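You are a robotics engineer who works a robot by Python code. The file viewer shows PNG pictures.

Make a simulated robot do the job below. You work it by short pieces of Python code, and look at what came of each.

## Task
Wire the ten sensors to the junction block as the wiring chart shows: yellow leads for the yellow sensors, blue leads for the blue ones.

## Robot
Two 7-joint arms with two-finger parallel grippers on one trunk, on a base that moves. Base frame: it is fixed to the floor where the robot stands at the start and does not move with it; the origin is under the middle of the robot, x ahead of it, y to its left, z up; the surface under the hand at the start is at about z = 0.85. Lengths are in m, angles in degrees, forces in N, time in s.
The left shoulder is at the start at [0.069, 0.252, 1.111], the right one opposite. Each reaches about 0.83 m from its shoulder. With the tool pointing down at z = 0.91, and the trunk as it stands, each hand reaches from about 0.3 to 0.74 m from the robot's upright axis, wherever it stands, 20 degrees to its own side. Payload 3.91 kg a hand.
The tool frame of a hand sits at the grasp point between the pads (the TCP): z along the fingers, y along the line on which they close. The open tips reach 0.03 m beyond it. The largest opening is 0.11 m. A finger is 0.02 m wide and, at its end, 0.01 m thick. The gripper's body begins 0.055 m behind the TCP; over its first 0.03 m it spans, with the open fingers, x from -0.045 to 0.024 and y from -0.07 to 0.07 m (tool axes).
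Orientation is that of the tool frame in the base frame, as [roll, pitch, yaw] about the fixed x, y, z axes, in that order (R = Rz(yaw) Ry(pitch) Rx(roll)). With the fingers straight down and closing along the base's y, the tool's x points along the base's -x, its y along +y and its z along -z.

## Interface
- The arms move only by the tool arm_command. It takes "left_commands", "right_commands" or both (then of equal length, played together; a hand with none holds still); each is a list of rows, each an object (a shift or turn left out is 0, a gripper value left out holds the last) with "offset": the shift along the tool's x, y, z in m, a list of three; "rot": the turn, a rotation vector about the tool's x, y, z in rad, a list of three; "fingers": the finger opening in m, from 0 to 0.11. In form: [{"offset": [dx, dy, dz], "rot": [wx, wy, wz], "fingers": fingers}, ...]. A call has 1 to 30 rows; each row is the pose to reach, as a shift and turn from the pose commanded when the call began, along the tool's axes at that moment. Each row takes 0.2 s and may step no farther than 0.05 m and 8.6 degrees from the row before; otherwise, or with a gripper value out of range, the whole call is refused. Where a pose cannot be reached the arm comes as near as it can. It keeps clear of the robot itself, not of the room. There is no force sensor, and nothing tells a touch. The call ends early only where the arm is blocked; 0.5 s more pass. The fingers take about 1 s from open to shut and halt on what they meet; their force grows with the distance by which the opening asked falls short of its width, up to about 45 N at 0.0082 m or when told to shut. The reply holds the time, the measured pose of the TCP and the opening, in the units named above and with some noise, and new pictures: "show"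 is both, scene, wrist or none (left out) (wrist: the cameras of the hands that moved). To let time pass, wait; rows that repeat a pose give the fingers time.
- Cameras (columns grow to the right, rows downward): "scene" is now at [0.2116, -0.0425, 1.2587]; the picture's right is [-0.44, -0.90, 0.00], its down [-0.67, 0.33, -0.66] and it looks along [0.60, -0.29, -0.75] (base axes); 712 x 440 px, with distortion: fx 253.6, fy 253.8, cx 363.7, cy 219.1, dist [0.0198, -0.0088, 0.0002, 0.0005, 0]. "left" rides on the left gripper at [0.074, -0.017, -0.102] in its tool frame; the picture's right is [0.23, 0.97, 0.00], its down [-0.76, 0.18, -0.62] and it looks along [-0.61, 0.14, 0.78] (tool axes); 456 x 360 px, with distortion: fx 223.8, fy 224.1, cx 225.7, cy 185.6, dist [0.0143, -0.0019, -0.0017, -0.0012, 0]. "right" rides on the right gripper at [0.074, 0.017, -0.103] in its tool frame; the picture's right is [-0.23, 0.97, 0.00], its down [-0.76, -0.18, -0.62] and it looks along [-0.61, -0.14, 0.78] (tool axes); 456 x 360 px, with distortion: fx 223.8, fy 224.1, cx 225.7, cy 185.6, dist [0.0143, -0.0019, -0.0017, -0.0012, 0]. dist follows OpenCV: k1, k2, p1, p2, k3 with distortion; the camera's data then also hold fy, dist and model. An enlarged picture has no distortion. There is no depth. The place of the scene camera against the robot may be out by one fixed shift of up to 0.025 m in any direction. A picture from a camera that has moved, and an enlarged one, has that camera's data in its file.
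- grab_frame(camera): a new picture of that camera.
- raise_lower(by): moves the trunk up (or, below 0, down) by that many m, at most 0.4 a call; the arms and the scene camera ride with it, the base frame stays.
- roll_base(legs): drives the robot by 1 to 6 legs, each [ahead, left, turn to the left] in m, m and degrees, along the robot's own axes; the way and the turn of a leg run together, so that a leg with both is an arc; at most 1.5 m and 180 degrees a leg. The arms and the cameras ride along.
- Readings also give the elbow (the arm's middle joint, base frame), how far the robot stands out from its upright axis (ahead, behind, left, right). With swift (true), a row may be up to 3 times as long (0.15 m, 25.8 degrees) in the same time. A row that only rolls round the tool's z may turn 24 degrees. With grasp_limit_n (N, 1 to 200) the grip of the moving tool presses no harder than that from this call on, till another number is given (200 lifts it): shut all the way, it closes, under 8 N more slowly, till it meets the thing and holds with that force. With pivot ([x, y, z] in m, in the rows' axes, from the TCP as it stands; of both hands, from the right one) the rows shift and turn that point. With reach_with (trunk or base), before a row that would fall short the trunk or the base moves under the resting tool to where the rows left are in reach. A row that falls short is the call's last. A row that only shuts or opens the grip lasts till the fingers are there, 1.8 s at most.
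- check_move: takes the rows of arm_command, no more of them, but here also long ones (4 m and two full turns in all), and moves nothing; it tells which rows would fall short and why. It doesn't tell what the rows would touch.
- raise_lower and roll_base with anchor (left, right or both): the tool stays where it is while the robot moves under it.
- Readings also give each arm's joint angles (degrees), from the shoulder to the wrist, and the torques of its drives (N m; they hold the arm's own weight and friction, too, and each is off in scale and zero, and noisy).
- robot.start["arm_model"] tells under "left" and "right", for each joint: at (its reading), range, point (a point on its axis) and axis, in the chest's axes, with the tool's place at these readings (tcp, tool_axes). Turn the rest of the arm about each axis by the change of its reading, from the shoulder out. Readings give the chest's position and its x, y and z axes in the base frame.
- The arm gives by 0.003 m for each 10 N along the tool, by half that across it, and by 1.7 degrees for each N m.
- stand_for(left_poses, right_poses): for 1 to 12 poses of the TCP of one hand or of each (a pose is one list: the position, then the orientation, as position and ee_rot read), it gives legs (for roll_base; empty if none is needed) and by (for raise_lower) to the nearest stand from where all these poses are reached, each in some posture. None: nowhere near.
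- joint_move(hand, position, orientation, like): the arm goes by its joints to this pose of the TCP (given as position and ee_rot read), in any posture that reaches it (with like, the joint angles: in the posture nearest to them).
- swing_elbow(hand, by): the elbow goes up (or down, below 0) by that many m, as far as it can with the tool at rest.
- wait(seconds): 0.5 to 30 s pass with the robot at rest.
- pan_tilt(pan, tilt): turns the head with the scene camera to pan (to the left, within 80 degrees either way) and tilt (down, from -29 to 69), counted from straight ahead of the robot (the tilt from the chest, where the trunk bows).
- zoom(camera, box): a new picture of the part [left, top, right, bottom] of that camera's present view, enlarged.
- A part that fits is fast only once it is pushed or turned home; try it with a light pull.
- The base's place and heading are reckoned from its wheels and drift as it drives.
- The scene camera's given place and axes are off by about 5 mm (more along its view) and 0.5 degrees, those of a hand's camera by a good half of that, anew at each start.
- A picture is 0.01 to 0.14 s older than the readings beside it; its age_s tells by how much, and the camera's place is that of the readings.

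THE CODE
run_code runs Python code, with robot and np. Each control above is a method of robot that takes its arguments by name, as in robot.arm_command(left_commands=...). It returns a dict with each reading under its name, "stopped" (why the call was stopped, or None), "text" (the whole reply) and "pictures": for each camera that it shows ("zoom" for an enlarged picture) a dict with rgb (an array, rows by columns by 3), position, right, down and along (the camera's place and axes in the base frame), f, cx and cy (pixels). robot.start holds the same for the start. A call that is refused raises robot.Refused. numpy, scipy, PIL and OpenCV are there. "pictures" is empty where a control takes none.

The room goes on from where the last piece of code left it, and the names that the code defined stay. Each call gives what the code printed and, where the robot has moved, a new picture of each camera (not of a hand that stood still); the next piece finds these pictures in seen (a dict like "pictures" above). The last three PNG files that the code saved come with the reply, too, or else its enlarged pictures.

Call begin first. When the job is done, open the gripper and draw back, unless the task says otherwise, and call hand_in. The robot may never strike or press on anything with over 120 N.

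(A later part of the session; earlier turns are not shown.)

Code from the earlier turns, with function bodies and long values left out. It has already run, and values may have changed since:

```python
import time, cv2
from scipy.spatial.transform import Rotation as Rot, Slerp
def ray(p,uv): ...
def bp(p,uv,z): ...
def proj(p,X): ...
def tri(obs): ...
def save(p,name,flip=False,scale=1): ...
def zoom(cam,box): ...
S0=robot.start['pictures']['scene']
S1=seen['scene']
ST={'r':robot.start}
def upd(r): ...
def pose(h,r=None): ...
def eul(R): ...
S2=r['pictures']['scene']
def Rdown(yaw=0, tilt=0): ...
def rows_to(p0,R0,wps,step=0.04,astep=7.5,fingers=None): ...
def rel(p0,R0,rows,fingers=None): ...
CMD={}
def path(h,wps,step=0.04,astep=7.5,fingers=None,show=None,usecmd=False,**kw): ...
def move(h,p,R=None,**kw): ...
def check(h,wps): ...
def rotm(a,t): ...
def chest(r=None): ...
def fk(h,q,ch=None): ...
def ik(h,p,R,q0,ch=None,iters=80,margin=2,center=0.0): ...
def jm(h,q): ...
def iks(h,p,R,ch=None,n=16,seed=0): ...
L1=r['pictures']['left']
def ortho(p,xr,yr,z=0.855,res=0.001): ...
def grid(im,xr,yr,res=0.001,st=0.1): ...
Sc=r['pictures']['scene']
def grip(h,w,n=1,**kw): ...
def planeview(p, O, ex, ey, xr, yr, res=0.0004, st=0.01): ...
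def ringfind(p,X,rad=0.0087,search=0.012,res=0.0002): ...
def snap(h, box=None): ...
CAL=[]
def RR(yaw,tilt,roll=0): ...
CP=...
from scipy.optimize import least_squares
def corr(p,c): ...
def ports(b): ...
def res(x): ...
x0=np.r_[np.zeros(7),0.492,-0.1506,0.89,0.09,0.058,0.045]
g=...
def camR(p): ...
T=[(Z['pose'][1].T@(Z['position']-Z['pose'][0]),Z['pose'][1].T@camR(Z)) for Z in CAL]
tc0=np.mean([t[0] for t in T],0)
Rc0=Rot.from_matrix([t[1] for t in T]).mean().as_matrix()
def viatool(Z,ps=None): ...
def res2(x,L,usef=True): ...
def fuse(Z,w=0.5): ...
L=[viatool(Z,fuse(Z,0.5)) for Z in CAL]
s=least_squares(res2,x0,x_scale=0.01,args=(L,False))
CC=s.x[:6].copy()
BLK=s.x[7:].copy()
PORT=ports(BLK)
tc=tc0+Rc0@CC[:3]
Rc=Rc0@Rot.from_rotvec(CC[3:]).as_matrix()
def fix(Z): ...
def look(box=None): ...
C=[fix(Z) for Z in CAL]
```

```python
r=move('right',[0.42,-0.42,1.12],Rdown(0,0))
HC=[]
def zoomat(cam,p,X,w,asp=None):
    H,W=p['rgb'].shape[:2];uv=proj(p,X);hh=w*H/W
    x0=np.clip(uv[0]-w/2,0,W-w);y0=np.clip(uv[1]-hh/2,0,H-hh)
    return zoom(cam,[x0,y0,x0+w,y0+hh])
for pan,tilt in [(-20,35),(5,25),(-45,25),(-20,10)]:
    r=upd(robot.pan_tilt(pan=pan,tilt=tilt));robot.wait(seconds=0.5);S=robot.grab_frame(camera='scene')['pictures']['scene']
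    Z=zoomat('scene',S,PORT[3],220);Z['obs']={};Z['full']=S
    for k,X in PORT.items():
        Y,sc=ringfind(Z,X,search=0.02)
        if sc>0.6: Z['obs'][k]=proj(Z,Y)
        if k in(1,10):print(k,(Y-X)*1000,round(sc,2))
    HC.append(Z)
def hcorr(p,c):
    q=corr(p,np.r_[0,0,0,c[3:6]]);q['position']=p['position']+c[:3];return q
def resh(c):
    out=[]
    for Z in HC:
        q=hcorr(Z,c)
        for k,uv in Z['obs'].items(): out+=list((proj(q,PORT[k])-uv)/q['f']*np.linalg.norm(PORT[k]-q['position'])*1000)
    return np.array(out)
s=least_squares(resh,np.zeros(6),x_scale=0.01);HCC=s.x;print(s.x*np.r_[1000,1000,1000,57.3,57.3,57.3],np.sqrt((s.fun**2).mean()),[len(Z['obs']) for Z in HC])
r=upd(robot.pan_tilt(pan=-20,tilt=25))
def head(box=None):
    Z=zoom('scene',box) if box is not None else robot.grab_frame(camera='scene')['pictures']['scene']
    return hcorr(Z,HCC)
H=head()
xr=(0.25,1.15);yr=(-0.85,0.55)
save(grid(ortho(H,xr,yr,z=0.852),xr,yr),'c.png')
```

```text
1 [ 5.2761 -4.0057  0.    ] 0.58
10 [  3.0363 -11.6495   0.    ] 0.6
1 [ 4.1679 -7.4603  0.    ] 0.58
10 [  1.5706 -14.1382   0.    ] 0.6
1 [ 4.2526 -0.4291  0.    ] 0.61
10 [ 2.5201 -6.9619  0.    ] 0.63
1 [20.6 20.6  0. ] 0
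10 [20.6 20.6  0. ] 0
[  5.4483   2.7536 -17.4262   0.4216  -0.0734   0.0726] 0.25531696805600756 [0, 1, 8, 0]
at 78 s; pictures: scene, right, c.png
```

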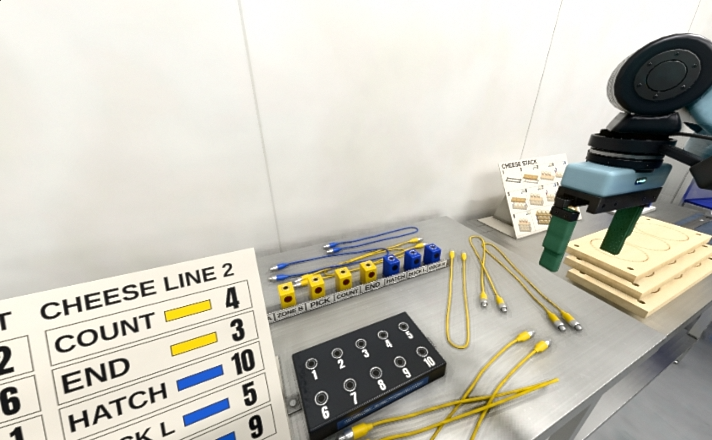

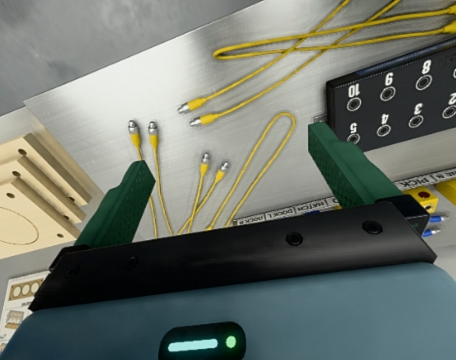

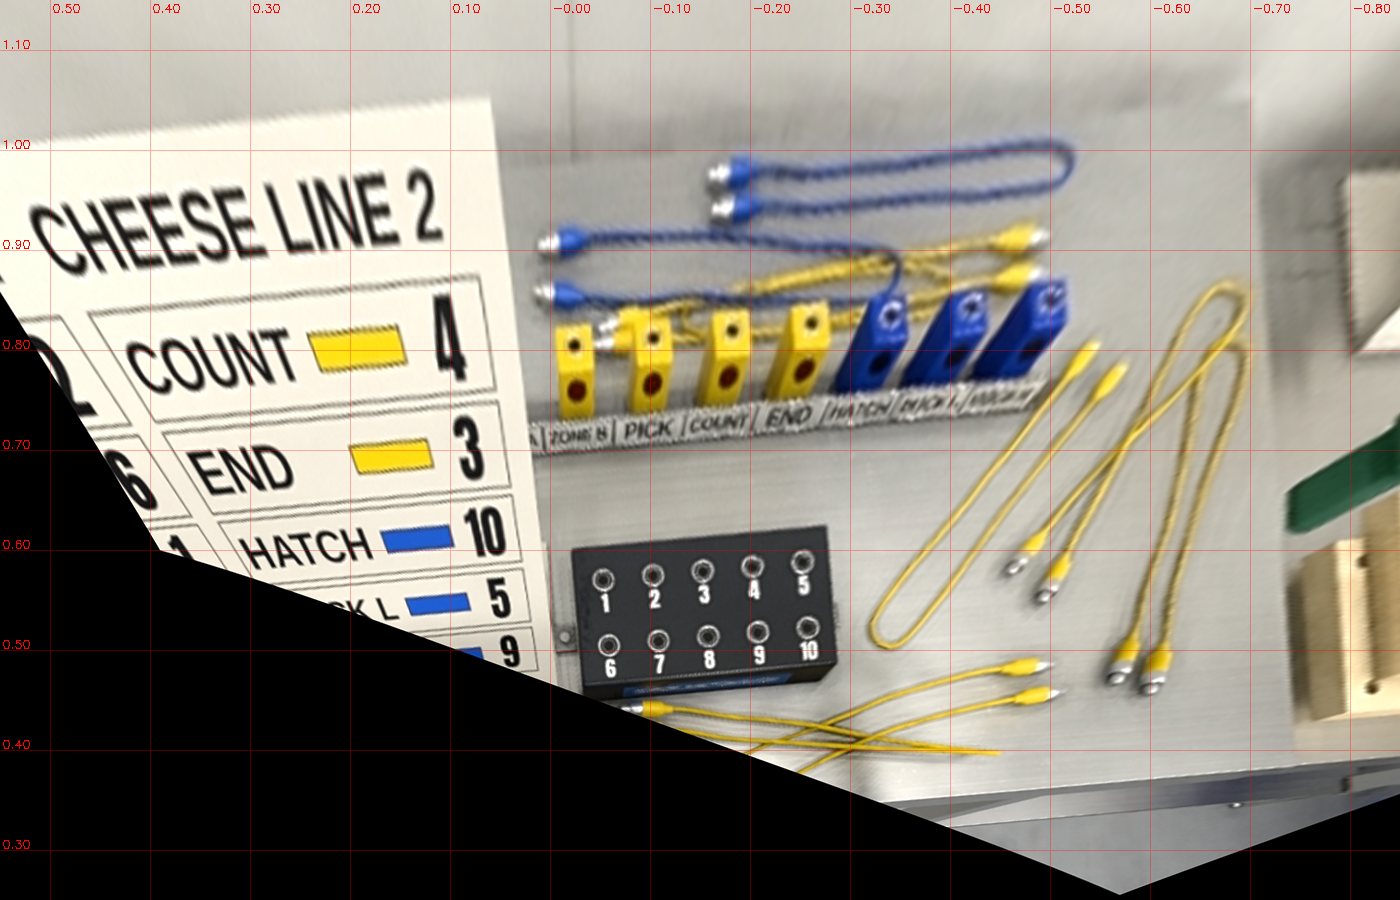

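```python
def hcorr(p,c):
    q=corr(p,np.r_[c[6:9],c[3:6]] if len(c)>6 else np.r_[0,0,0,c[3:6]]);q['position']=q['position']+c[:3];return q
for Z in HC:
    q=hcorr(Z,HCC);Z['obs']={}
    for k,X in PORT.items():
        Y,sc=ringfind(q,X,search=0.008)
        if sc>0.45: Z['obs'][k]=proj(q,Y)
s=least_squares(lambda c:np.r_[resh(c),c[6:9]*100,c[3:6]*50],np.zeros(9),x_scale=0.01);HCC=s.x;print(s.x*np.r_[1000,1000,1000,57.3,57.3,57.3,1000,1000,1000],np.sqrt((s.fun**2).mean()),[len(Z['obs']) for Z in HC])
H=head()
hS0,hS1,hS2,hSc=[hcorr(p,HCC) for p in (S0,S1,S2,Sc)]
# sensors
Z=hcorr(zoomat('scene',H,[0.75,-0.25,0.91],200),HCC);save(Z,'a.png');ZS=Z
print('zoneB',tri([(L1,(275,153.5)),(hS0,(257,164.5)),(H,(286,286))]))
print('dockR',tri([(L1,(437,171)),(hS0,(409,117)),(H,(432,246))]))
print('chart TR',tri([(hS0,(198,102)),(hS1,(457,114)),(hSc,(342,222))]))
print('chart TL',tri([(hS1,(160,94)),(hSc,(117,245))]))
print('chart BR',tri([(hS0,(293,307)),(hS1,(424,320)),(hSc,(356,357))]))
print('chart BL',tri([(hS1,(181,281)),(hSc,(143,395))]))
print('cheese',tri([(hS0,(539,108)),(hS2,(502,101))]),tri([(hS0,(592,135)),(hS2,(540,122))]))
print('table',bp(hS0,[(425,87),(607,186),(210,437)],0.85), bp(hS1,[(127,332)],0.85))
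```

```text
[  2.9227   1.3789 -13.0964  -0.2711  -0.2764   0.0164  -1.0482  -2.1886   5.3343] 0.11035283540521384 [10, 10, 9, 1]
zoneB (array([ 0.7233, -0.0268,  0.9132]), [0.0029532622643096843, 0.002827185110700859, 0.002225873172169584])
dockR (array([ 0.7592, -0.4308,  0.9121]), [0.0033572532551396543, 0.003683366543344528, 0.003190048190767018])
chart TR (array([0.5673, 0.0016, 1.1132]), [0.000457328398428653, 0.00045576822462775217, 0.00017409309433518233])
chart TL (array([0.5357, 0.4278, 1.1099]), [0.00014553713654968416, 0.00014553713654991574])
chart BR (array([ 0.4038, -0.0128,  0.8753]), [0.001768567104214466, 0.0019017882357068208, 0.0003859865818355947])
chart BL (array([0.3829, 0.4206, 0.8385]), [0.002314964549857056, 0.002314964549856871])
cheese (array([ 0.6604, -0.8167,  0.897 ]), [0.000289914988764059, 0.00028991498876397727]) (array([ 0.5215, -0.8603,  0.8801]), [0.0073826443819822556, 0.007382644381982262])
table [[ 1.0291 -0.6862  0.85  ]
 [ 0.3803 -0.7364  0.85  ]
 [ 0.3049  0.1182  0.85  ]] [0.2815 0.4214 0.85  ]
at 78 s; pictures: a.png
```

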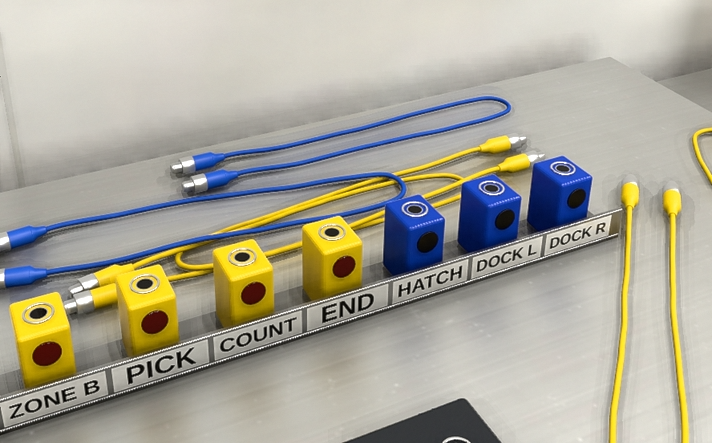

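```python
TF={'o':np.array([BLK[0],BLK[1],0.]),'yaw':BLK[3]}   # table frame: origin under port 8
def TR_(): return Rot.from_euler('z',TF['yaw']).as_matrix()
def t2b(X): return np.array(X,float)@TR_().T+TF['o']
def b2t(X): return (np.array(X,float)-TF['o'])@TR_()
NAMES=['INFEED','GATE','ZONE A','ZONE B','PICK','COUNT','END','HATCH','DOCK L','DOCK R']
WIRE=dict(zip(NAMES,[2,6,1,8,7,4,3,10,5,9]))
SOCK={n:np.array([0.2422,0.1003+(3-i)*0.0676,0.912]) for i,n in enumerate(NAMES)}
for k in range(1,11): SOCK[k]=np.array([0.06 if k<=5 else 0,0.046*(2-(k-1)%5),0.8868])
def box(lo,hi): lo,hi=np.array(lo),np.array(hi);return ((lo+hi)/2,(hi-lo)/2,np.eye(3))
OBS={'table':box([-0.165,-1.6,0.79],[0.5,0.59,0.85]),'block':box([-0.041,-0.12,0.85],[0.087,0.12,0.887]),
     'rail':box([0.212,-0.345,0.85],[0.265,0.345,0.856]),'label':box([0.21,-0.345,0.85],[0.216,0.345,0.875]),'wall':box([0.52,-2,0],[0.8,2,2.5]),
     'cheese':box([-0.13,-0.98,0.85],[0.16,-0.6,0.94]),'sign':box([0.2,-1.0,0.85],[0.45,-0.66,1.12]),'chartbase':box([-0.09,0.14,0.85],[0.115,0.575,0.856]),
     'rib':box([0.0,0.2,0.85],[0.07,0.52,1.0])}
for n in NAMES: OBS[n]=box(SOCK[n]*[1,1,0]+[-0.021,-0.018,0.85],SOCK[n]+[0.021,0.018,0])
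a=np.array([-0.088,0.357,0.85]);b=np.array([0.089,0.357,1.114]);d=(b-a)/np.linalg.norm(b-a)
OBS['chart']=((a+b)/2,np.array([np.linalg.norm(b-a)/2,0.217,0.006]),np.c_[d,[0,1,0],np.cross(d,[0,1,0])])
DONE=set()
def obstacles(skip=()):
    o={k:v for k,v in OBS.items() if k not in skip}
    for k in DONE:
        if k not in skip and ('plug%s'%k) not in skip: o['plug%s'%k]=box(SOCK[k]+[-0.007,-0.007,0],SOCK[k]+[0.007,0.007,0.043])
    return o
def bpts(lo,hi,st=0.008):
    g=np.meshgrid(*[np.linspace(l,u,max(2,int(np.ceil((u-l)/st))+1)) for l,u in zip(lo,hi)],indexing='ij');P=np.stack(g,-1).reshape(-1,3)
    return P[(np.isclose(P,lo)|np.isclose(P,hi)).sum(1)>=1]
HB=np.vstack([bpts([-0.024,-0.061,-0.115],[0.024,0.061,-0.055],0.012),bpts([-0.045,-0.019,-0.105],[-0.024,0.019,-0.062],0.012)])
def handsph(w,h='right',fingers=True):
    S=[np.c_[HB,np.zeros(len(HB))],np.array([[0.084,0.017 if h=='right' else -0.017,-0.117,0.02],[0.055,0.01,-0.13,0.008],[0,0,-0.125,0.037],[0,0,-0.15,0.035]])]
    if fingers:
        for s in (1,-1):
            F=np.vstack([bpts([-0.01,w/2,0],[0.01,w/2+0.01,0.03],0.01),bpts([-0.01,w/2,-0.055],[0.01,w/2+0.015,0],0.015)])*[1,s,1];S.append(np.c_[F,np.zeros(len(F))])
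    return np.vstack(S)
def sdist(Pw,rad,skip=()):
    Pt=b2t(Pw);out={}
    for k,(c,hf,R) in obstacles(skip).items():
        q=np.abs((Pt-c)@R)-hf
        out[k]=float((np.linalg.norm(np.maximum(q,0),axis=1)+np.minimum(q.max(1),0)-rad).min())
    return out
def handclear(p,R,w=0.03,fingers=True,skip=(),h='right'):
    S=handsph(w,h,fingers);d=sdist(p+S[:,:3]@R.T,S[:,3],skip);k=min(d,key=d.get);return round(d[k],4),k
def armclear(q,ch=None,h='right'):
    p,R,P,A=fk(h,q,ch);S=[]
    for s in np.linspace(0,1,5): S.append(np.r_[P[1]+(P[3]-P[1])*s,0.07])
    for s in np.linspace(0,0.6,5): S.append(np.r_[P[3]+(P[5]-P[3])*s,0.066])
    S.append(np.r_[P[5],0.05]);S=np.array(S)
    d=sdist(S[:,:3],S[:,3]);k=min(d,key=d.get);return round(d[k],4),k
def simpath(wps,h='right',q=None,ch=None,w=0.03,start=None):
    q=np.array(ST['r'][h+'_joint angles']) if q is None else q
    p0,R0=start or fk(h,q,ch)[:2];worst=[(9,''),(9,'')];emax=0
    for p,R in rows_to(p0,R0,wps,0.02,6):
        q,e=ik(h,p,R,q,ch,iters=12,center=0.15);emax=max(emax,e)
        worst=[min(worst[0],handclear(p,R,w,h=h)),min(worst[1],armclear(q,ch,h))]
    return dict(q=q.round(),err=round(emax,4),hand=worst[0],arm=worst[1])
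def status():
    r=ST['r'];q=np.array(r['right_joint angles']);p,R=pose('right')
    print('t',r['t'],'p',p,'eul',r['right_ee_rot'],'w',r['right_grip_width'],'q',q.round(),'clear',handclear(p,R,r['right_grip_width']),armclear(q))
# plug model: s along the axis from the joint between nut and coloured body (s>0 toward the tip)
SEG=[(-0.031,0.003,-0.0225,0.0045,1),(-0.0225,0.0045,-0.019,0.00725,1),(-0.019,0.00725,0,0.00725,1),(0,0.0075,0.012,0.0075,2),(0.012,0.00475,0.019,0.00475,3),(0.019,0.00475,0.022,0.0028,3)]
TH=np.linspace(0,2*np.pi,28,endpoint=False)
def pj(p,X):
    X=np.asarray(X,float)-p['position'];z=X@p['along'];x=(X@p['right'])/z;y=(X@p['down'])/z
    if p.get('dist') is not None:
        k1,k2,p1,p2,k3=p['dist'];r2=x*x+y*y;f=1+k1*r2+k2*r2*r2
        x,y=x*f+2*p1*x*y+p2*(r2+2*x*x),y*f+p1*(r2+2*y*y)+2*p2*x*y
    return np.stack([p['f']*x+p['cx'],p.get('fy',p['f'])*y+p['cy']],-1)
def hulls(p,J,a):
    e1=np.cross(a,[0.3,0.5,0.81]);e1/=np.linalg.norm(e1);e2=np.cross(a,e1);Cc=np.outer(np.cos(TH),e1)+np.outer(np.sin(TH),e2)
    out=[(cv2.convexHull(pj(p,np.vstack([J+a*s0+r0*Cc,J+a*s1+r1*Cc])).astype(np.float32))[:,0],c) for s0,r0,s1,r1,c in SEG]
    sc=(p['position']-J)@a
    order=np.argsort([-abs((s[0]+s[2])/2-sc) for s in SEG])
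    return [out[i] for i in order]
def cmask(rgb,col):
    im=rgb.astype(np.float32);r,g,b=im[...,0],im[...,1],im[...,2]
    if col=='y': m=np.clip(((np.minimum(r,g)-b)/(np.maximum(r,g)+25)-0.25)/0.25,0,1)*np.clip((r-45)/40,0,1)
    else: m=np.clip(((b-np.maximum(r,g))/(b+25)-0.2)/0.25,0,1)
    green=np.clip(((g-r)/(g+10)-0.15)/0.1,0,1)*(g>b)
    return m,green
def fitplug(p,par,x0,col,scale,prior=None):
    m,green=cmask(p['rgb'],col);Wt=(m-0.5)*(1-green)
    J,a=par(np.array(x0,float));pts=np.vstack([h for h,c in hulls(p,J,a)]);sz=np.ptp(pts,axis=0).max()
    lo=np.maximum(pts.min(0)-0.5*sz,0).astype(int);hi=np.minimum(pts.max(0)+0.5*sz,p['rgb'].shape[1::-1]).astype(int)
    up=max(1,int(round(260/sz)));Wt=cv2.resize(Wt[lo[1]:hi[1],lo[0]:hi[0]],None,fx=up,fy=up,interpolation=cv2.INTER_LINEAR)
    Wn=np.minimum(-Wt,0)
    def cost(x):
        J,a=par(x*scale);L=np.zeros(Wt.shape,np.uint8)
        for h,c in hulls(p,J,a): cv2.fillConvexPoly(L,np.round(((h-lo+0.5)*up-0.5)*16).astype(np.int32),c,cv2.LINE_8,4)
        A=(L==1);n=max(A.sum(),1)
        return -(Wt[A].sum()+Wn[L==2].sum())/(0.12*(sz*up)**2)+(prior(x*scale) if prior else 0)
    from scipy.optimize import minimize
    x=np.array(x0,float)/scale
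    for st in (3,1,0.4):
        s=minimize(cost,x,method='Nelder-Mead',options=dict(initial_simplex=np.vstack([x,x+st*np.eye(len(x))]),xatol=0.03,fatol=1e-4,maxfev=300));x=s.x
    return x*scale,-s.fun
def adir(yaw,pitch=0): return np.array([np.cos(np.radians(yaw))*np.cos(np.radians(pitch)),np.sin(np.radians(yaw))*np.cos(np.radians(pitch)),np.sin(np.radians(pitch))])
def overlay(p,plugs=(),rings=(),scale=2,flip=False):
    im=cv2.resize(p['rgb'],None,fx=scale,fy=scale,interpolation=cv2.INTER_CUBIC)
    f=lambda h:np.round(((h+0.5)*scale-0.5)*16).astype(np.int32)
    for J,a in plugs:
        for h,c in hulls(p,J,a): cv2.polylines(im,[f(h)],True,(255,0,0),1,cv2.LINE_AA,4)
    for X in rings:
        cv2.polylines(im,[f(pj(p,X+0.0088*np.c_[np.cos(TH),np.sin(TH),0*TH]))],True,(0,255,255),1,cv2.LINE_AA,4)
    return im[::-1,::-1] if flip else im
ZAX=0.8575
def findplug(p,xy,yaw,col,z=None):
    z=z or ZAX
    x,sc=fitplug(p,lambda x:(np.array([x[0],x[1],z]),adir(x[2])),[xy[0],xy[1],yaw],col,np.array([0.001,0.001,3.]))
    return np.array([x[0],x[1],z]),float(x[2]),round(sc,2)
t=time.time()
for i in (0,2,9,10):
    print(i,findplug(C[i],(0.417,-0.09),88,'y'),findplug(C[i],(0.437,-0.09),88,'y'))
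print(time.time()-t)
J,y,sc=findplug(C[0],(0.417,-0.09),88,'y');save(overlay(C[0],[(J,adir(y))],[PORT[8]]),'a.png');status()
```

```text
0 (array([ 0.4176, -0.0913,  0.8575]), 87.12708445919003, np.float64(0.63)) (array([ 0.4374, -0.0915,  0.8575]), 89.40740791227927, np.float64(0.58))
2 (array([ 0.4176, -0.0913,  0.8575]), 87.98346957983759, np.float64(0.64)) (array([ 0.4375, -0.0913,  0.8575]), 89.99081451981138, np.float64(0.6))
9 (array([ 0.4167, -0.0908,  0.8575]), 89.02460564762929, np.float64(0.28)) (array([ 0.437 , -0.0914,  0.8575]), 90.72152507717617, np.float64(0.97))
10 (array([ 0.417 , -0.09  ,  0.8575]), 88.0, np.float64(-0.0)) (array([ 0.4378, -0.0909,  0.8575]), 90.84739618644622, np.float64(0.6))
1.5891444683074951
t 78.0 p [ 0.4217 -0.4202  1.1202] eul [179.9, -0.5, 179.6] w 0.1098 q [ -23.  108.   79.  105.  109. -112.   36.] clear (0.2218, 'block') (0.3022, 'table')
at 78 s; pictures: a.png
```

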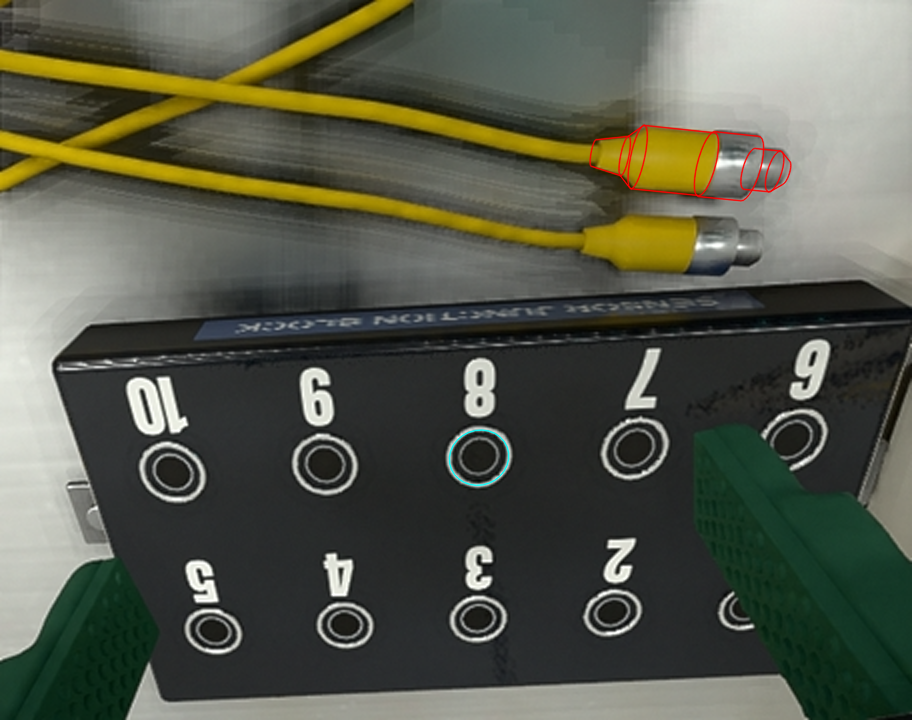

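```python
def go(wps,**kw):
    kw.setdefault('usecmd',True);return path('right',wps,**kw)
def cmd(): return CMD['right']
J1=np.array([0.4173,-0.0911,ZAX]);y1=88
a=adir(y1);G=J1-0.039*a
R=Rdown(y1,0);p=np.array([G[0],G[1],0.905])
w=[([0.42,-0.2,1.0],Rdown(70,0)),(p,R)]
print(simpath(w+[(p-[0,0,0.0235],R)],w=0.01));print(check('right',w))
r=go(w,fingers=0.010);status()
def fingerlines(im,Z,w,scale=2):
    p,R=Z['tool']
    for s in(1,-1):
        for yy in (w/2,w/2+0.01):
            P=np.array([[0.01,s*yy,0],[0.01,s*yy,0.03],[-0.01,s*yy,0.03]])@R.T+p
            cv2.polylines(im,[np.round(((pj(Z,P)+0.5)*scale-0.5)*16).astype(np.int32)],False,(255,0,255),1,cv2.LINE_AA,4)
    return im
upd(robot.wait(seconds=0.5))
Z=look([170,70,300,173]);f1=findplug(Z,J1,y1,'y');f2=findplug(Z,(0.4374,-0.0913),90,'y');print(f1,f2)
save(fingerlines(overlay(Z,[(f1[0],adir(f1[1])),(f2[0],adir(f2[1]))]),Z,ST['r']['right_grip_width']),'a.png')
```

```text
{'q': array([-49., 145.,  69., 121.,  91., -73.,  -4.]), 'err': np.float64(0.0), 'hand': (0.0015, 'table'), 'arm': (0.1058, 'chart')}
every row is in reach
t 81.2 p [ 0.4151 -0.131   0.9068] eul [179.5, 0.1, -92.2] w 0.0104 q [-49. 144.  74. 121.  94. -78.  -5.] clear (0.0168, 'block') (0.115, 'chart')
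(array([ 0.4174, -0.0927,  0.8575]), 86.74846806836199, np.float64(0.27)) (array([ 0.4374, -0.0883,  0.8575]), 90.0, np.float64(-0.0))
at 82 s; pictures: scene, right, a.png
```

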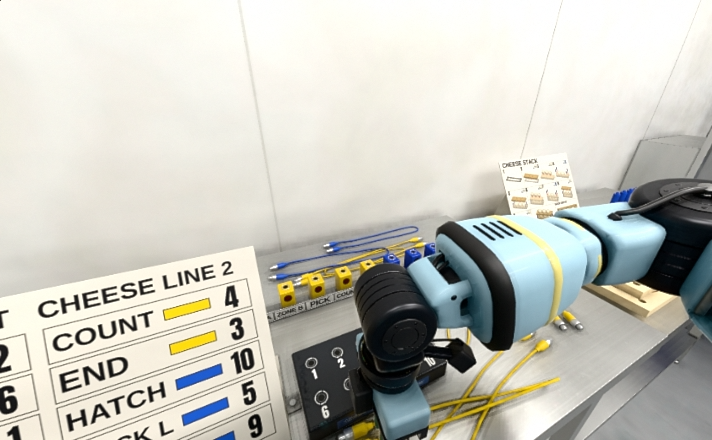

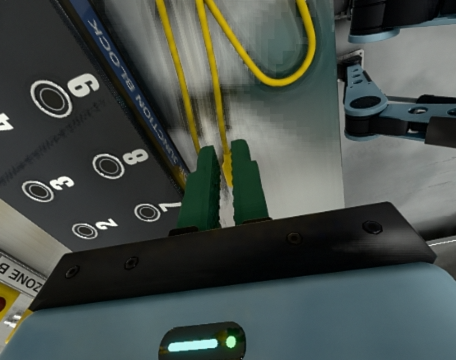

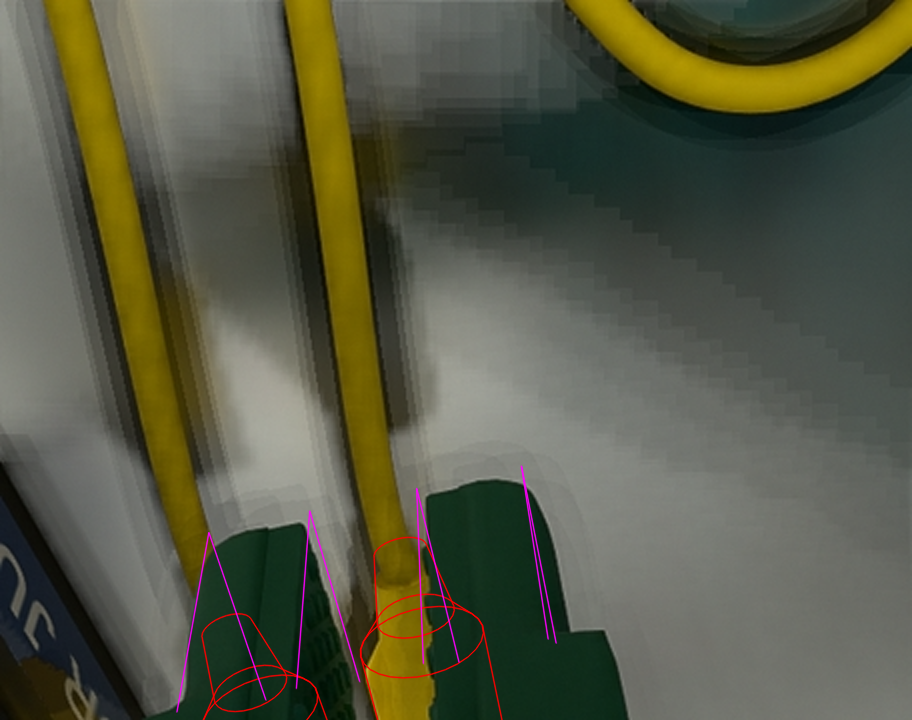

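```python
def tool(): return look()['tool']
def shift(d,**kw):
    p,R=cmd();return go([(p+np.array(d,float),R)],**kw)
pf,Rf=tool();print(pf,cmd()[0])
r=shift([0.4163-pf[0],0,0.8815-pf[2]],step=0.008);print(tool()[0]);status()
r=grip('right',0.0,grasp_limit_n=15);status()
r=shift([0,0,0.004]);r=shift([-0.055,-0.005,0.0],step=0.015);r=shift([0,0,-0.003]);status()
r=grip('right',0.02)
r=shift([0,-0.0,0.06],step=0.02)
upd(robot.pan_tilt(pan=-20,tilt=50))
```

```text
[ 0.4157 -0.1307  0.9073] [ 0.4159 -0.1301  0.905 ]
[ 0.416  -0.1306  0.8809]
t 82.8 p [ 0.4154 -0.1304  0.8814] eul [179.4, 0.1, -92.2] w 0.0104 q [-51. 144.  72. 120.  91. -75.  -4.] clear (0.0012, 'table') (0.1042, 'chart')
t 83.6 p [ 0.4154 -0.1303  0.8817] eul [179.4, 0.1, -92.2] w 0.0023 q [-51. 144.  72. 120.  91. -75.  -4.] clear (0.0016, 'table') (0.1042, 'chart')
t 86.4 p [ 0.361  -0.1341  0.8811] eul [179.4, 0.1, -92.2] w 0.0034 q [-52. 142.  71. 131.  88. -75.   5.] clear (0.001, 'table') (0.1388, 'chart')
at 89 s; pictures: scene, right
```

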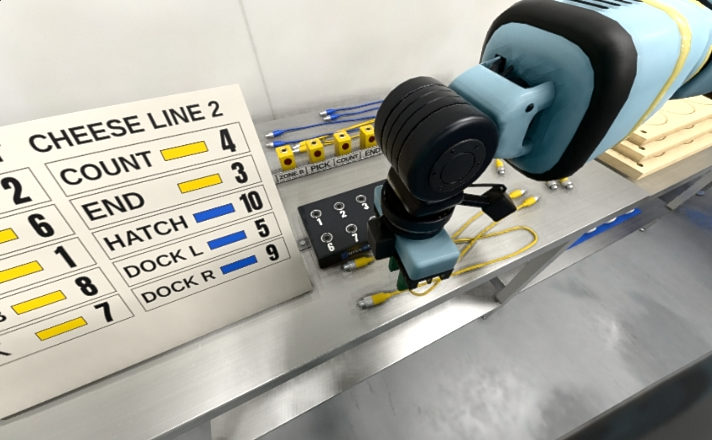

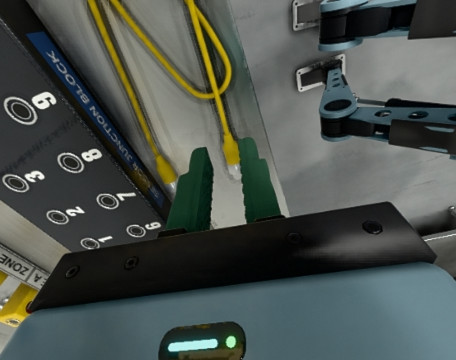

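```python
def grasp_pose(J,yaw,phi=55,hc=0.001,sf=0.004):
    a=adir(yaw);R=Rdown(yaw+180,-phi);ph=np.radians(phi)
    c=np.array(J)+a*(sf-0.02*np.cos(ph));c[2]=J[2]-0.0075+hc      # lowest finger corner
    return c-R@np.array([-0.01,0,0.03]),R
def ins_pose(S,psi,Jt,at,gap):
    # tool pose with the plug upright, its tip 'gap' above the socket face S; psi = heading of the fingers
    phi=np.degrees(np.arctan2(at[2],at[0]));R=Rdown(psi,90-phi)
    v=R@at;ax=np.cross(v,[0,0,-1.]);R=Rot.from_rotvec(ax).as_matrix()@R
    return np.array(S)+[0,0,0.022+gap]-R@Jt,R
def nominal(phi):
    J=np.array([0,0,ZAX]);p,R=grasp_pose(J,0,phi);return R.T@(J-p),R.T@adir(0)
def yt(p0,y0,t0,p1,y1,t1,n=None):
    n=n or max(2,int(max(abs(y1-y0),abs(t1-t0))/20)+1)
    return [(np.array(p0)+(np.array(p1)-p0)*s,Rdown(y0+(y1-y0)*s,t0+(t1-t0)*s)) for s in np.linspace(0,1,n+1)[1:]]
def simpath(wps,h='right',q=None,ch=None,w=0.03,start=None):
    q=np.array(ST['r'][h+'_joint angles']) if q is None else q
    p0,R0=start or fk(h,q,ch)[:2];worst=[(9,''),(9,'')];emax=0;mj=999;dmin=9
    for p,R in rows_to(p0,R0,wps,0.025,7):
        q,e=ik(h,p,R,q,ch,iters=12,center=0.15);emax=max(emax,e);mj=min(mj,jm(h,q))
        worst=[min(worst[0],handclear(p,R,w,h=h)),min(worst[1],armclear(q,ch,h))]
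    return dict(q=q.round(),err=round(float(emax),4),jm=round(mj),hand=worst[0],arm=worst[1])
Z=look();f=findplug(Z,(0.362,-0.096),88,'y');print(f,findplug(Z,(0.437,-0.091),90,'y'))
J1,y1=f[0],f[1]
pg,Rg=grasp_pose(J1,y1);Jt,at=nominal(55);print(pg,Jt,at,handclear(pg,Rg,0.03),handclear(pg,Rg,0.03,fingers=False))
for q in iks('right',pg,Rg,n=24):
    print(q.round(),jm('right',q),armclear(q),fk('right',q)[2][3])
    for psi in (5,35):
        pi,Ri=ins_pose(t2b(SOCK[2]),psi,Jt,at,0.0)
        wp=[(pg+[0,0,0.1],Rg)]+yt(pg+[0,0,0.1],y1-180,-55,pi+[0,0,0.08],psi,35)+[(pi,Ri)]
        print('   ',psi,simpath(wp,q=q))
```

```text
(array([ 0.3633, -0.0954,  0.8575]), 88.17219632058834, np.float64(0.65)) (array([ 0.4334, -0.0912,  0.8575]), 89.22104977007974, np.float64(0.75))
[ 0.3624 -0.1217  0.8764] [-0.0004 -0.      0.0324] [ 0.5736 -0.      0.8192] (0.001, 'table') (0.0251, 'table')
[-47. 121.  46. 132. 129. -14. 117.] 11.877900733724573 (0.0854, 'table') [ 0.2583 -0.5271  1.1371]
    5 {'q': array([-64., 145.,  89., 119.,  52., -82.,  82.]), 'err': 0.1233, 'jm': 2, 'hand': (0.0178, 'block'), 'arm': (0.1017, 'chart')}
    35 {'q': array([-44., 140.,  65., 118.,  67., -48.,  55.]), 'err': 0.0383, 'jm': 2, 'hand': (0.0178, 'block'), 'arm': (0.1104, 'table')}
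[100.  66. -95. 132. -77.  30. -42.] 11.875964091707687 (0.0854, 'table') [ 0.2215 -0.545   1.0566]
    5 {'q': array([ 125.,   33., -101.,  119., -124.,   77.,  -93.]), 'err': 0.0, 'jm': 7, 'hand': (0.0178, 'block'), 'arm': (0.0955, 'chart')}
    35 {'q': array([ 120.,   43.,  -95.,  118., -116.,   60., -133.]), 'err': 0.0, 'jm': 7, 'hand': (0.0178, 'block'), 'arm': (0.1054, 'table')}
[ 46.  50. -30. 132. -93.  63. -38.] 11.873965731115504 (0.0565, 'table') [ 0.1587 -0.499   0.9042]
    5 {'q': array([ 125.,   33., -101.,  119., -124.,   77.,  -93.]), 'err': 0.0, 'jm': 7, 'hand': (0.0178, 'block'), 'arm': (0.0675, 'table')}
    35 {'q': array([ 120.,   43.,  -95.,  118., -116.,   60., -133.]), 'err': 0.0, 'jm': 7, 'hand': (0.0178, 'block'), 'arm': (0.0675, 'table')}
[ 38.  39. -19. 132.  83. -76. 141.] 11.869437100541546 (0.0441, 'table') [ 0.141  -0.4546  0.8552]
    5 {'q': array([122.,  33., -97., 119.,  55., -79.,  86.]), 'err': 0.0, 'jm': 7, 'hand': (0.0178, 'block'), 'arm': (0.0529, 'table')}
    35 {'q': array([114.,  43., -88., 118.,  62., -64.,  45.]), 'err': 0.0, 'jm': 7, 'hand': (0.0178, 'block'), 'arm': (0.0529, 'table')}
[ 109.   66. -105.  132.  106.  -26.  136.] 11.868359820143809 (0.0854, 'table') [ 0.2295 -0.5436  1.0746]
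    5 {'q': array([122.,  33., -98., 119.,  55., -79.,  86.]), 'err': 0.0, 'jm': 7, 'hand': (0.0178, 'block'), 'arm': (0.0955, 'chart')}
    35 {'q': array([114.,  43., -88., 118.,  62., -64.,  45.]), 'err': 0.0, 'jm': 7, 'hand': (0.0178, 'block'), 'arm': (0.1104, 'table')}
[ 139.   56. -141.  132.  -31.   10.  -82.] 5.520189405615355 (0.0854, 'table') [ 0.2692 -0.5162  1.1597]
    5 {'q': array([ 125.,   33., -101.,  119., -124.,   77.,  -93.]), 'err': 0.0, 'jm': 6, 'hand': (0.0178, 'block'), 'arm': (0.0955, 'chart')}
    35 {'q': array([ 120.,   43.,  -95.,  118., -116.,   60., -133.]), 'err': 0.0, 'jm': 6, 'hand': (0.0178, 'block'), 'arm': (0.1104, 'table')}
at 89 s; pictures: none, as the robot has not moved
```

```python
def jmove(p,R,like,h='right'):
    r=upd(robot.joint_move(hand=h,position=[float(v) for v in p],orientation=eul(R),like=[float(v) for v in like]));CMD[h]=(np.array(p,float),R);return r
r=go([([0.38,-0.16,1.02],Rdown(88,0)),([0.42,-0.42,1.12],Rdown(60,0))]);status()
ps=np.array([0.42,-0.36,1.1])
q,e=ik('right',ps,Rg,[100,66,-95,132,-77,30,-42],center=0.3);print(q.round(),e)
r=jmove(ps,Rg,q);status()
w=[(pg+[0,-0.03,0.1],Rg),(pg+[0,0,0.035],Rg)]
print(simpath(w),check('right',w))
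```

```text
t 91.9 p [ 0.4197 -0.4193  1.1214] eul [179.6, -0.2, -120.1] w 0.0202 q [ -21.  108.   77.  105.  109. -111.  -25.] clear (0.2412, 'table') (0.3057, 'table')
[114.  85. -68. 103. -36.  84. -65.] 4.619942240318063e-16
t 98.0 p [ 0.4201 -0.3608  1.1013] eul [179.6, -54.9, 88.5] w 0.0202 q [105.  85. -60. 103. -37.  84. -65.] clear (0.2029, 'block') (0.2625, 'table')
{'q': array([ 88.,  67., -77., 134., -79.,  38., -38.]), 'err': 0.0, 'jm': 8, 'hand': (0.036, 'table'), 'arm': (0.1188, 'block')} every row is in reach
at 98 s; pictures: scene, right
```

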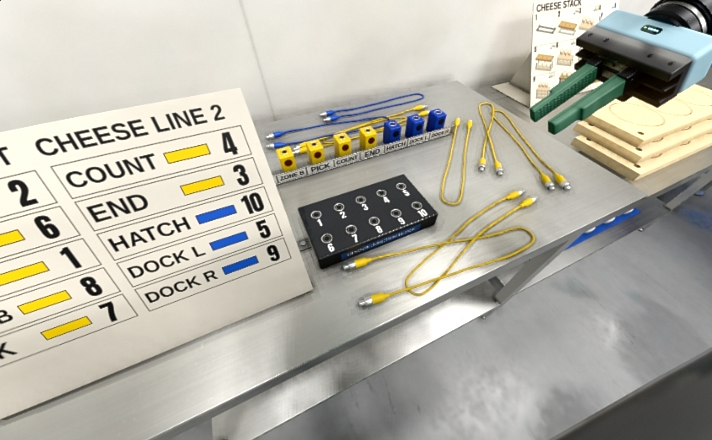

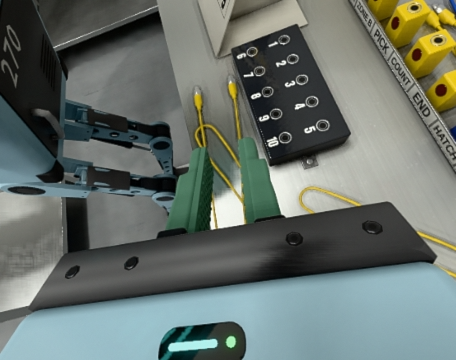

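```python
r=go(w,fingers=0.028);upd(robot.wait(seconds=0.5));status()
PB=[165,40,305,150]
Z=look(PB);J1,y1,sc=findplug(Z,J1,y1,'y');print(J1,y1,sc,Z['tool'][0],cmd()[0])
save(fingerlines(overlay(Z,[(J1,adir(y1))]),Z,ST['r']['right_grip_width']),'a.png')
```

```text
t 100.8 p [ 0.3621 -0.1217  0.9119] eul [-180.0, -55.2, 88.3] w 0.028 q [ 90.  67. -79. 134. -78.  37. -38.] clear (0.0366, 'table') (0.1181, 'block')
[ 0.3633 -0.0954  0.8575] 88.17219632058834 -0.0 [ 0.3634 -0.1216  0.9115] [ 0.3624 -0.1217  0.9114]
at 101 s; pictures: scene, right, a.png
```

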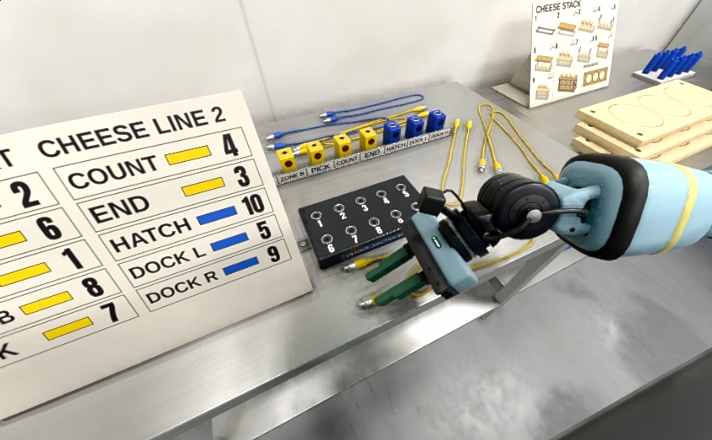

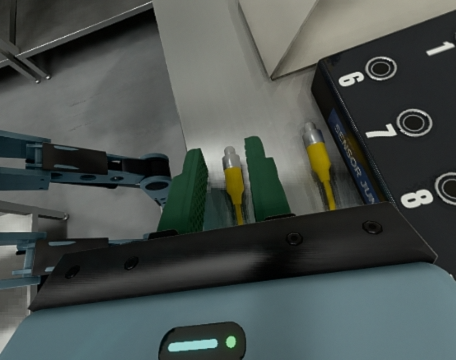

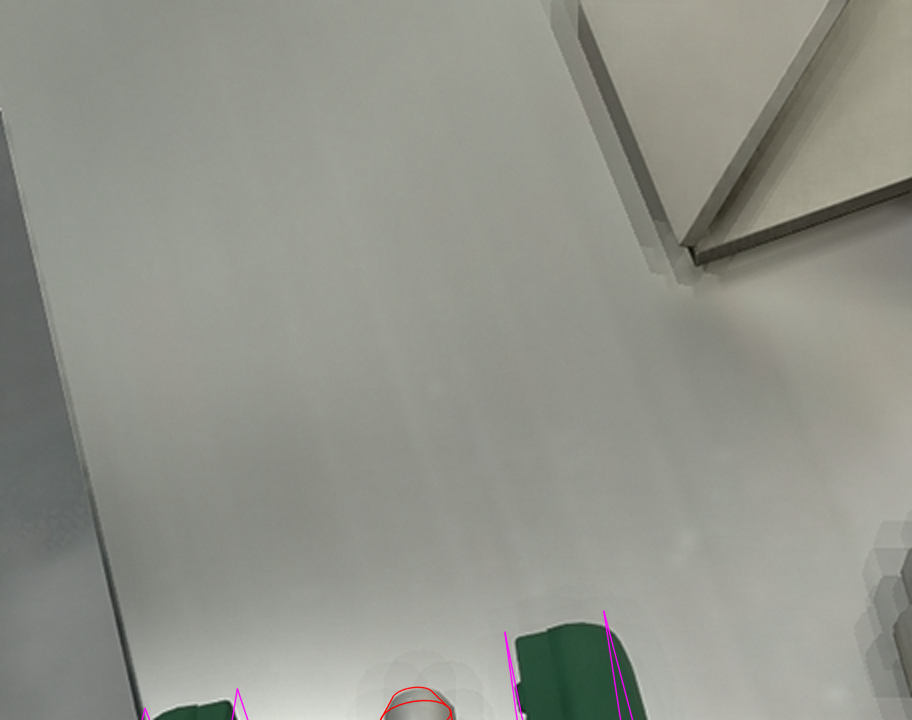

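```python
def lookat(X,w=100):
    F=look();H_,W_=F['rgb'].shape[:2];uv=pj(F,np.array(X)[None])[0];hh=w*H_/W_
    x0=np.clip(uv[0]-w/2,0,W_-w);y0=np.clip(uv[1]-hh/2,0,H_-hh)
    return look([x0,y0,x0+w,y0+hh])
def servo(p,R,**kw):
    # go so that the measured pose becomes (p,R)
    pf,Rf=tool();pc,Rc_=cmd()
    return go([(pc+(p-pf),R)],**kw)
Z=lookat(J1);J1,y1,sc=findplug(Z,J1,y1,'y');print(J1,y1,sc)
im1=overlay(Z,[(J1,adir(y1))],scale=1)
pg,Rg=grasp_pose(J1,y1)
r=servo(pg,Rg,step=0.012);print(tool()[0]-pg);status()
Z0=lookat(J1,80);J1,y1,sc=findplug(Z0,J1,y1,'y');p,R=Z0['tool'];Jt0,at0=R.T@(J1-p),R.T@adir(y1);print(Jt0,at0,sc)
r=grip('right',0.0,grasp_limit_n=200);status()
r=shift([0,0,0.04],step=0.015)
def inhand(Z,Jt,at,col):
    p,R=Z['tool']
    def par(x):
        a=np.array([np.cos(np.radians(x[3])),np.tan(np.radians(x[4])),np.sin(np.radians(x[3]))]);a/=np.linalg.norm(a)
        return p+R@x[:3],R@a
    x0=[*Jt,np.degrees(np.arctan2(at[2],at[0])),0];x0[1]=0
    x,sc=fitplug(Z,par,x0,col,np.array([0.001,0.0005,0.001,3,1.]),prior=lambda x:0.003*((x[1]/0.0005)**2+(x[4]/1.5)**2))
    J,a=par(x);return R.T@(J-p),R.T@a,round(sc,2),x[3]
def plugworld(Z,Jt,at): p,R=Z['tool'];return p+R@Jt,R@at
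upd(robot.wait(seconds=0.5))
p,R=tool();Z=lookat(p+R@Jt0,80);Jt,at,sc,ph=inhand(Z,Jt0,at0,'y');print(Jt,at,sc,ph)
save(np.hstack([im1,overlay(Z0,[(J1,adir(y1))],scale=1)]),'a.png');save(overlay(Z,[plugworld(Z,Jt,at)]),'b.png')
```

```text
[ 0.3639 -0.0952  0.8575] 87.59097111773345 0.57
[-0.0009 -0.0001  0.0005]
t 101.8 p [ 0.3606 -0.1212  0.877 ] eul [179.9, -55.1, 87.8] w 0.028 q [ 86.  66. -81. 131. -82.  34. -40.] clear (0.0016, 'table') (0.0856, 'table')
[-0.0011  0.0004  0.0323] [0.5725 0.008  0.8198] 0.51
t 102.3 p [ 0.3606 -0.1211  0.8769] eul [179.9, -55.1, 87.8] w 0.0132 q [ 86.  66. -81. 131. -82.  34. -40.] clear (0.0015, 'table') (0.0856, 'table')
[-0.0021  0.0002  0.0399] [0.8507 0.0006 0.5256] 0.35 31.707271692127758
at 104 s; pictures: scene, right, a.png, b.png
```

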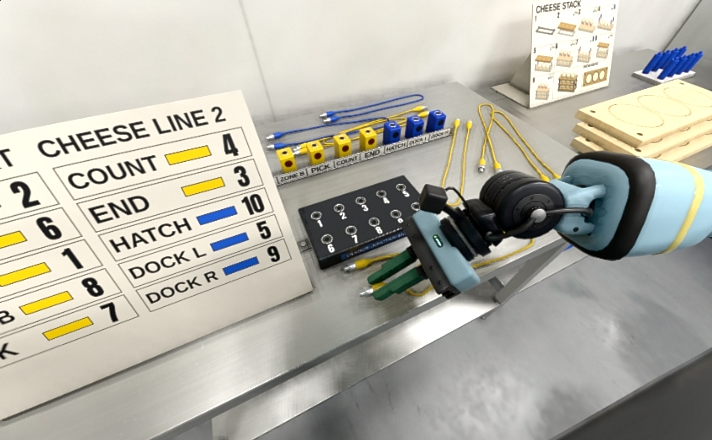

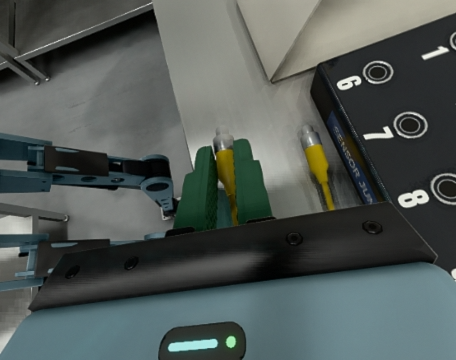

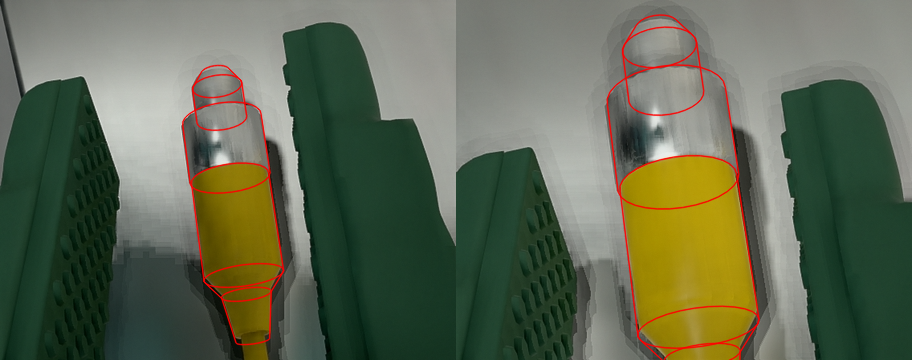

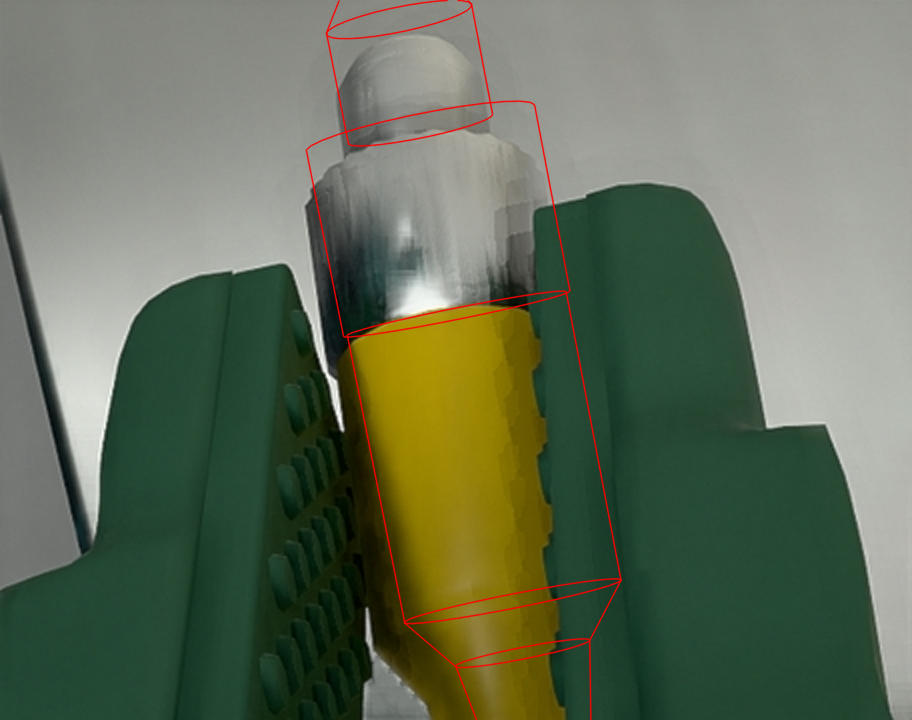

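```python
def headat(X,w=120):
    F=head();H_,W_=F['rgb'].shape[:2];uv=pj(F,np.array(X)[None])[0];hh=w*H_/W_
    x0=np.clip(uv[0]-w/2,0,W_-w);y0=np.clip(uv[1]-hh/2,0,H_-hh)
    return head([x0,y0,x0+w,y0+hh])
Z=lookat(p+R@Jt0,100);Jp=Jt0*[1,0,1]
save(overlay(Z,[plugworld(Z,Jp,at0)]),'a.png')
Hh=headat(p+R@Jt0,100);save(overlay(Hh,[plugworld(Z,Jp,at0)],scale=1.5),'b.png')
```

```text
at 104 s; pictures: a.png, b.png
```

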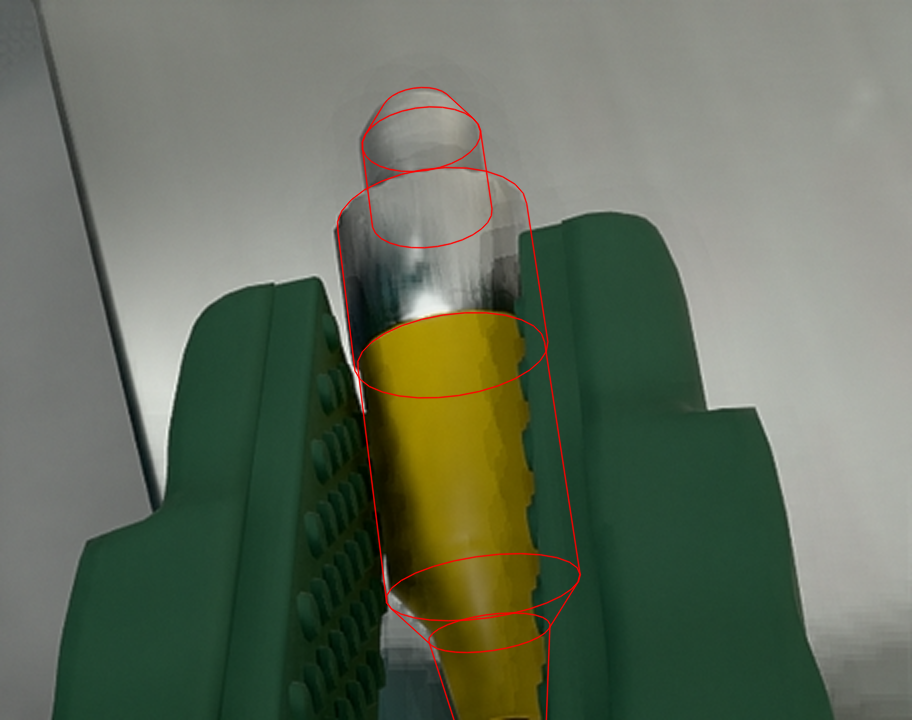

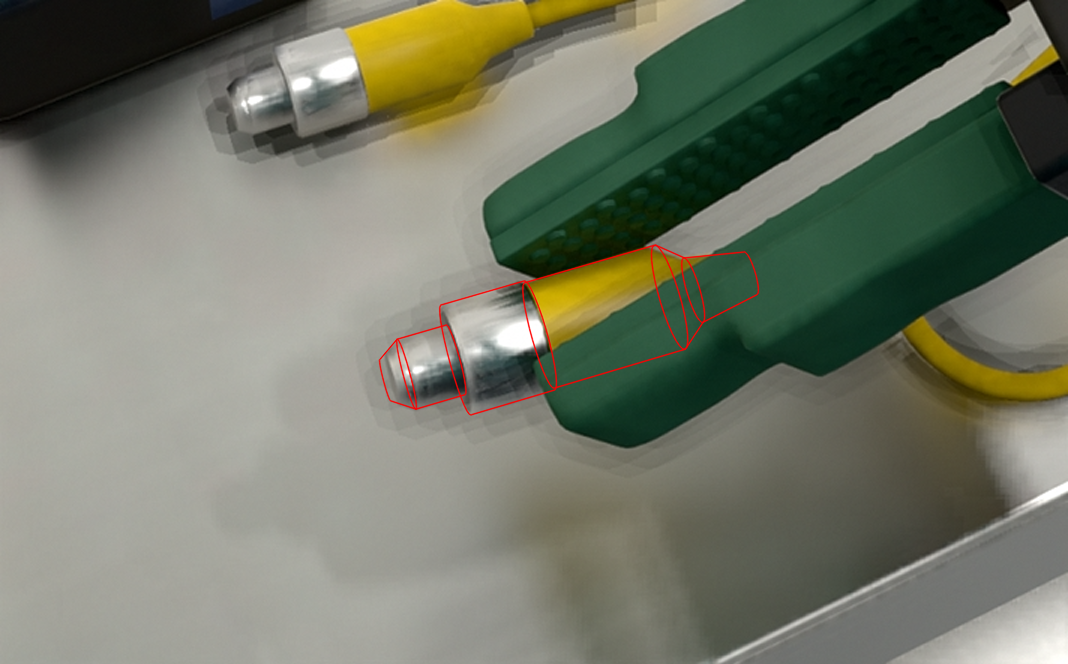

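```python
Jt,at=Jt0*[1,0,1],at0*[1,0,1]/np.linalg.norm(at0*[1,0,1])
psi=30;S=t2b(SOCK[2])
pi,Ri=ins_pose(S,psi,Jt,at,0.012)
p,R=cmd()
wp=[(pg+[0,0,0.11],Rg)]+yt(pg+[0,0,0.11],y1-180,-55,pi+[0,-0.01,0.07],psi,35)+[(pi,Ri)]
print(simpath(wp,w=0.014));print(check('right',wp))
```

```text
{'q': array([ 120.,   42.,  -95.,  118., -118.,   63., -126.]), 'err': 0.0, 'jm': 7, 'hand': (0.0293, 'block'), 'arm': (0.1212, 'chart')}
every row is in reach
at 104 s; pictures: scene
```

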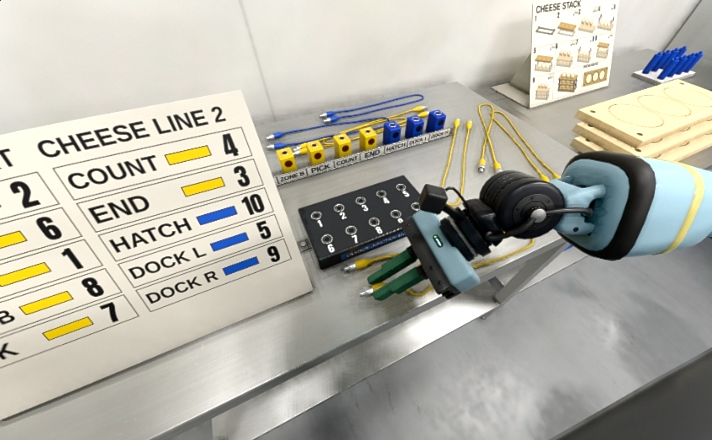

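```python
r=go(wp);upd(robot.wait(seconds=0.5));status()
def measure(S,w=110):
    Z=lookat(S+[0,0,0.02],w);Y,sc=ringfind(Z,S,search=0.008)
    J,a=plugworld(Z,Jt,at);T=J+0.022*a
    print('ring',((Y-S)*1000).round(1),round(sc,2),'tip-ring mm',((T-Y)*1000).round(1),'tilt',np.degrees(a[:2]).round(1))
    return Z,Y,J,a,sc
Z,Y,J,a,sc=measure(S)
save(overlay(Z,[(J,a)],[Y],flip=True),'a.png')
Hh=headat(S+[0,0,0.02],110);save(overlay(Hh,[(J,a)],[Y],scale=1.3),'b.png')
```

```text
t 109.8 p [ 0.5301 -0.1073  0.9458] eul [-179.7, 35.1, -149.8] w 0.0132 q [ 111.   42.  -85.  118. -121.   69. -130.] clear (0.0284, 'block') (0.1329, 'chart')
ring [-0.2  0.1  0. ] 0.78 tip-ring mm [ 0.9 -0.3 11. ] tilt [ 0.2 -0.2]
at 110 s; pictures: scene, right, a.png, b.png
```

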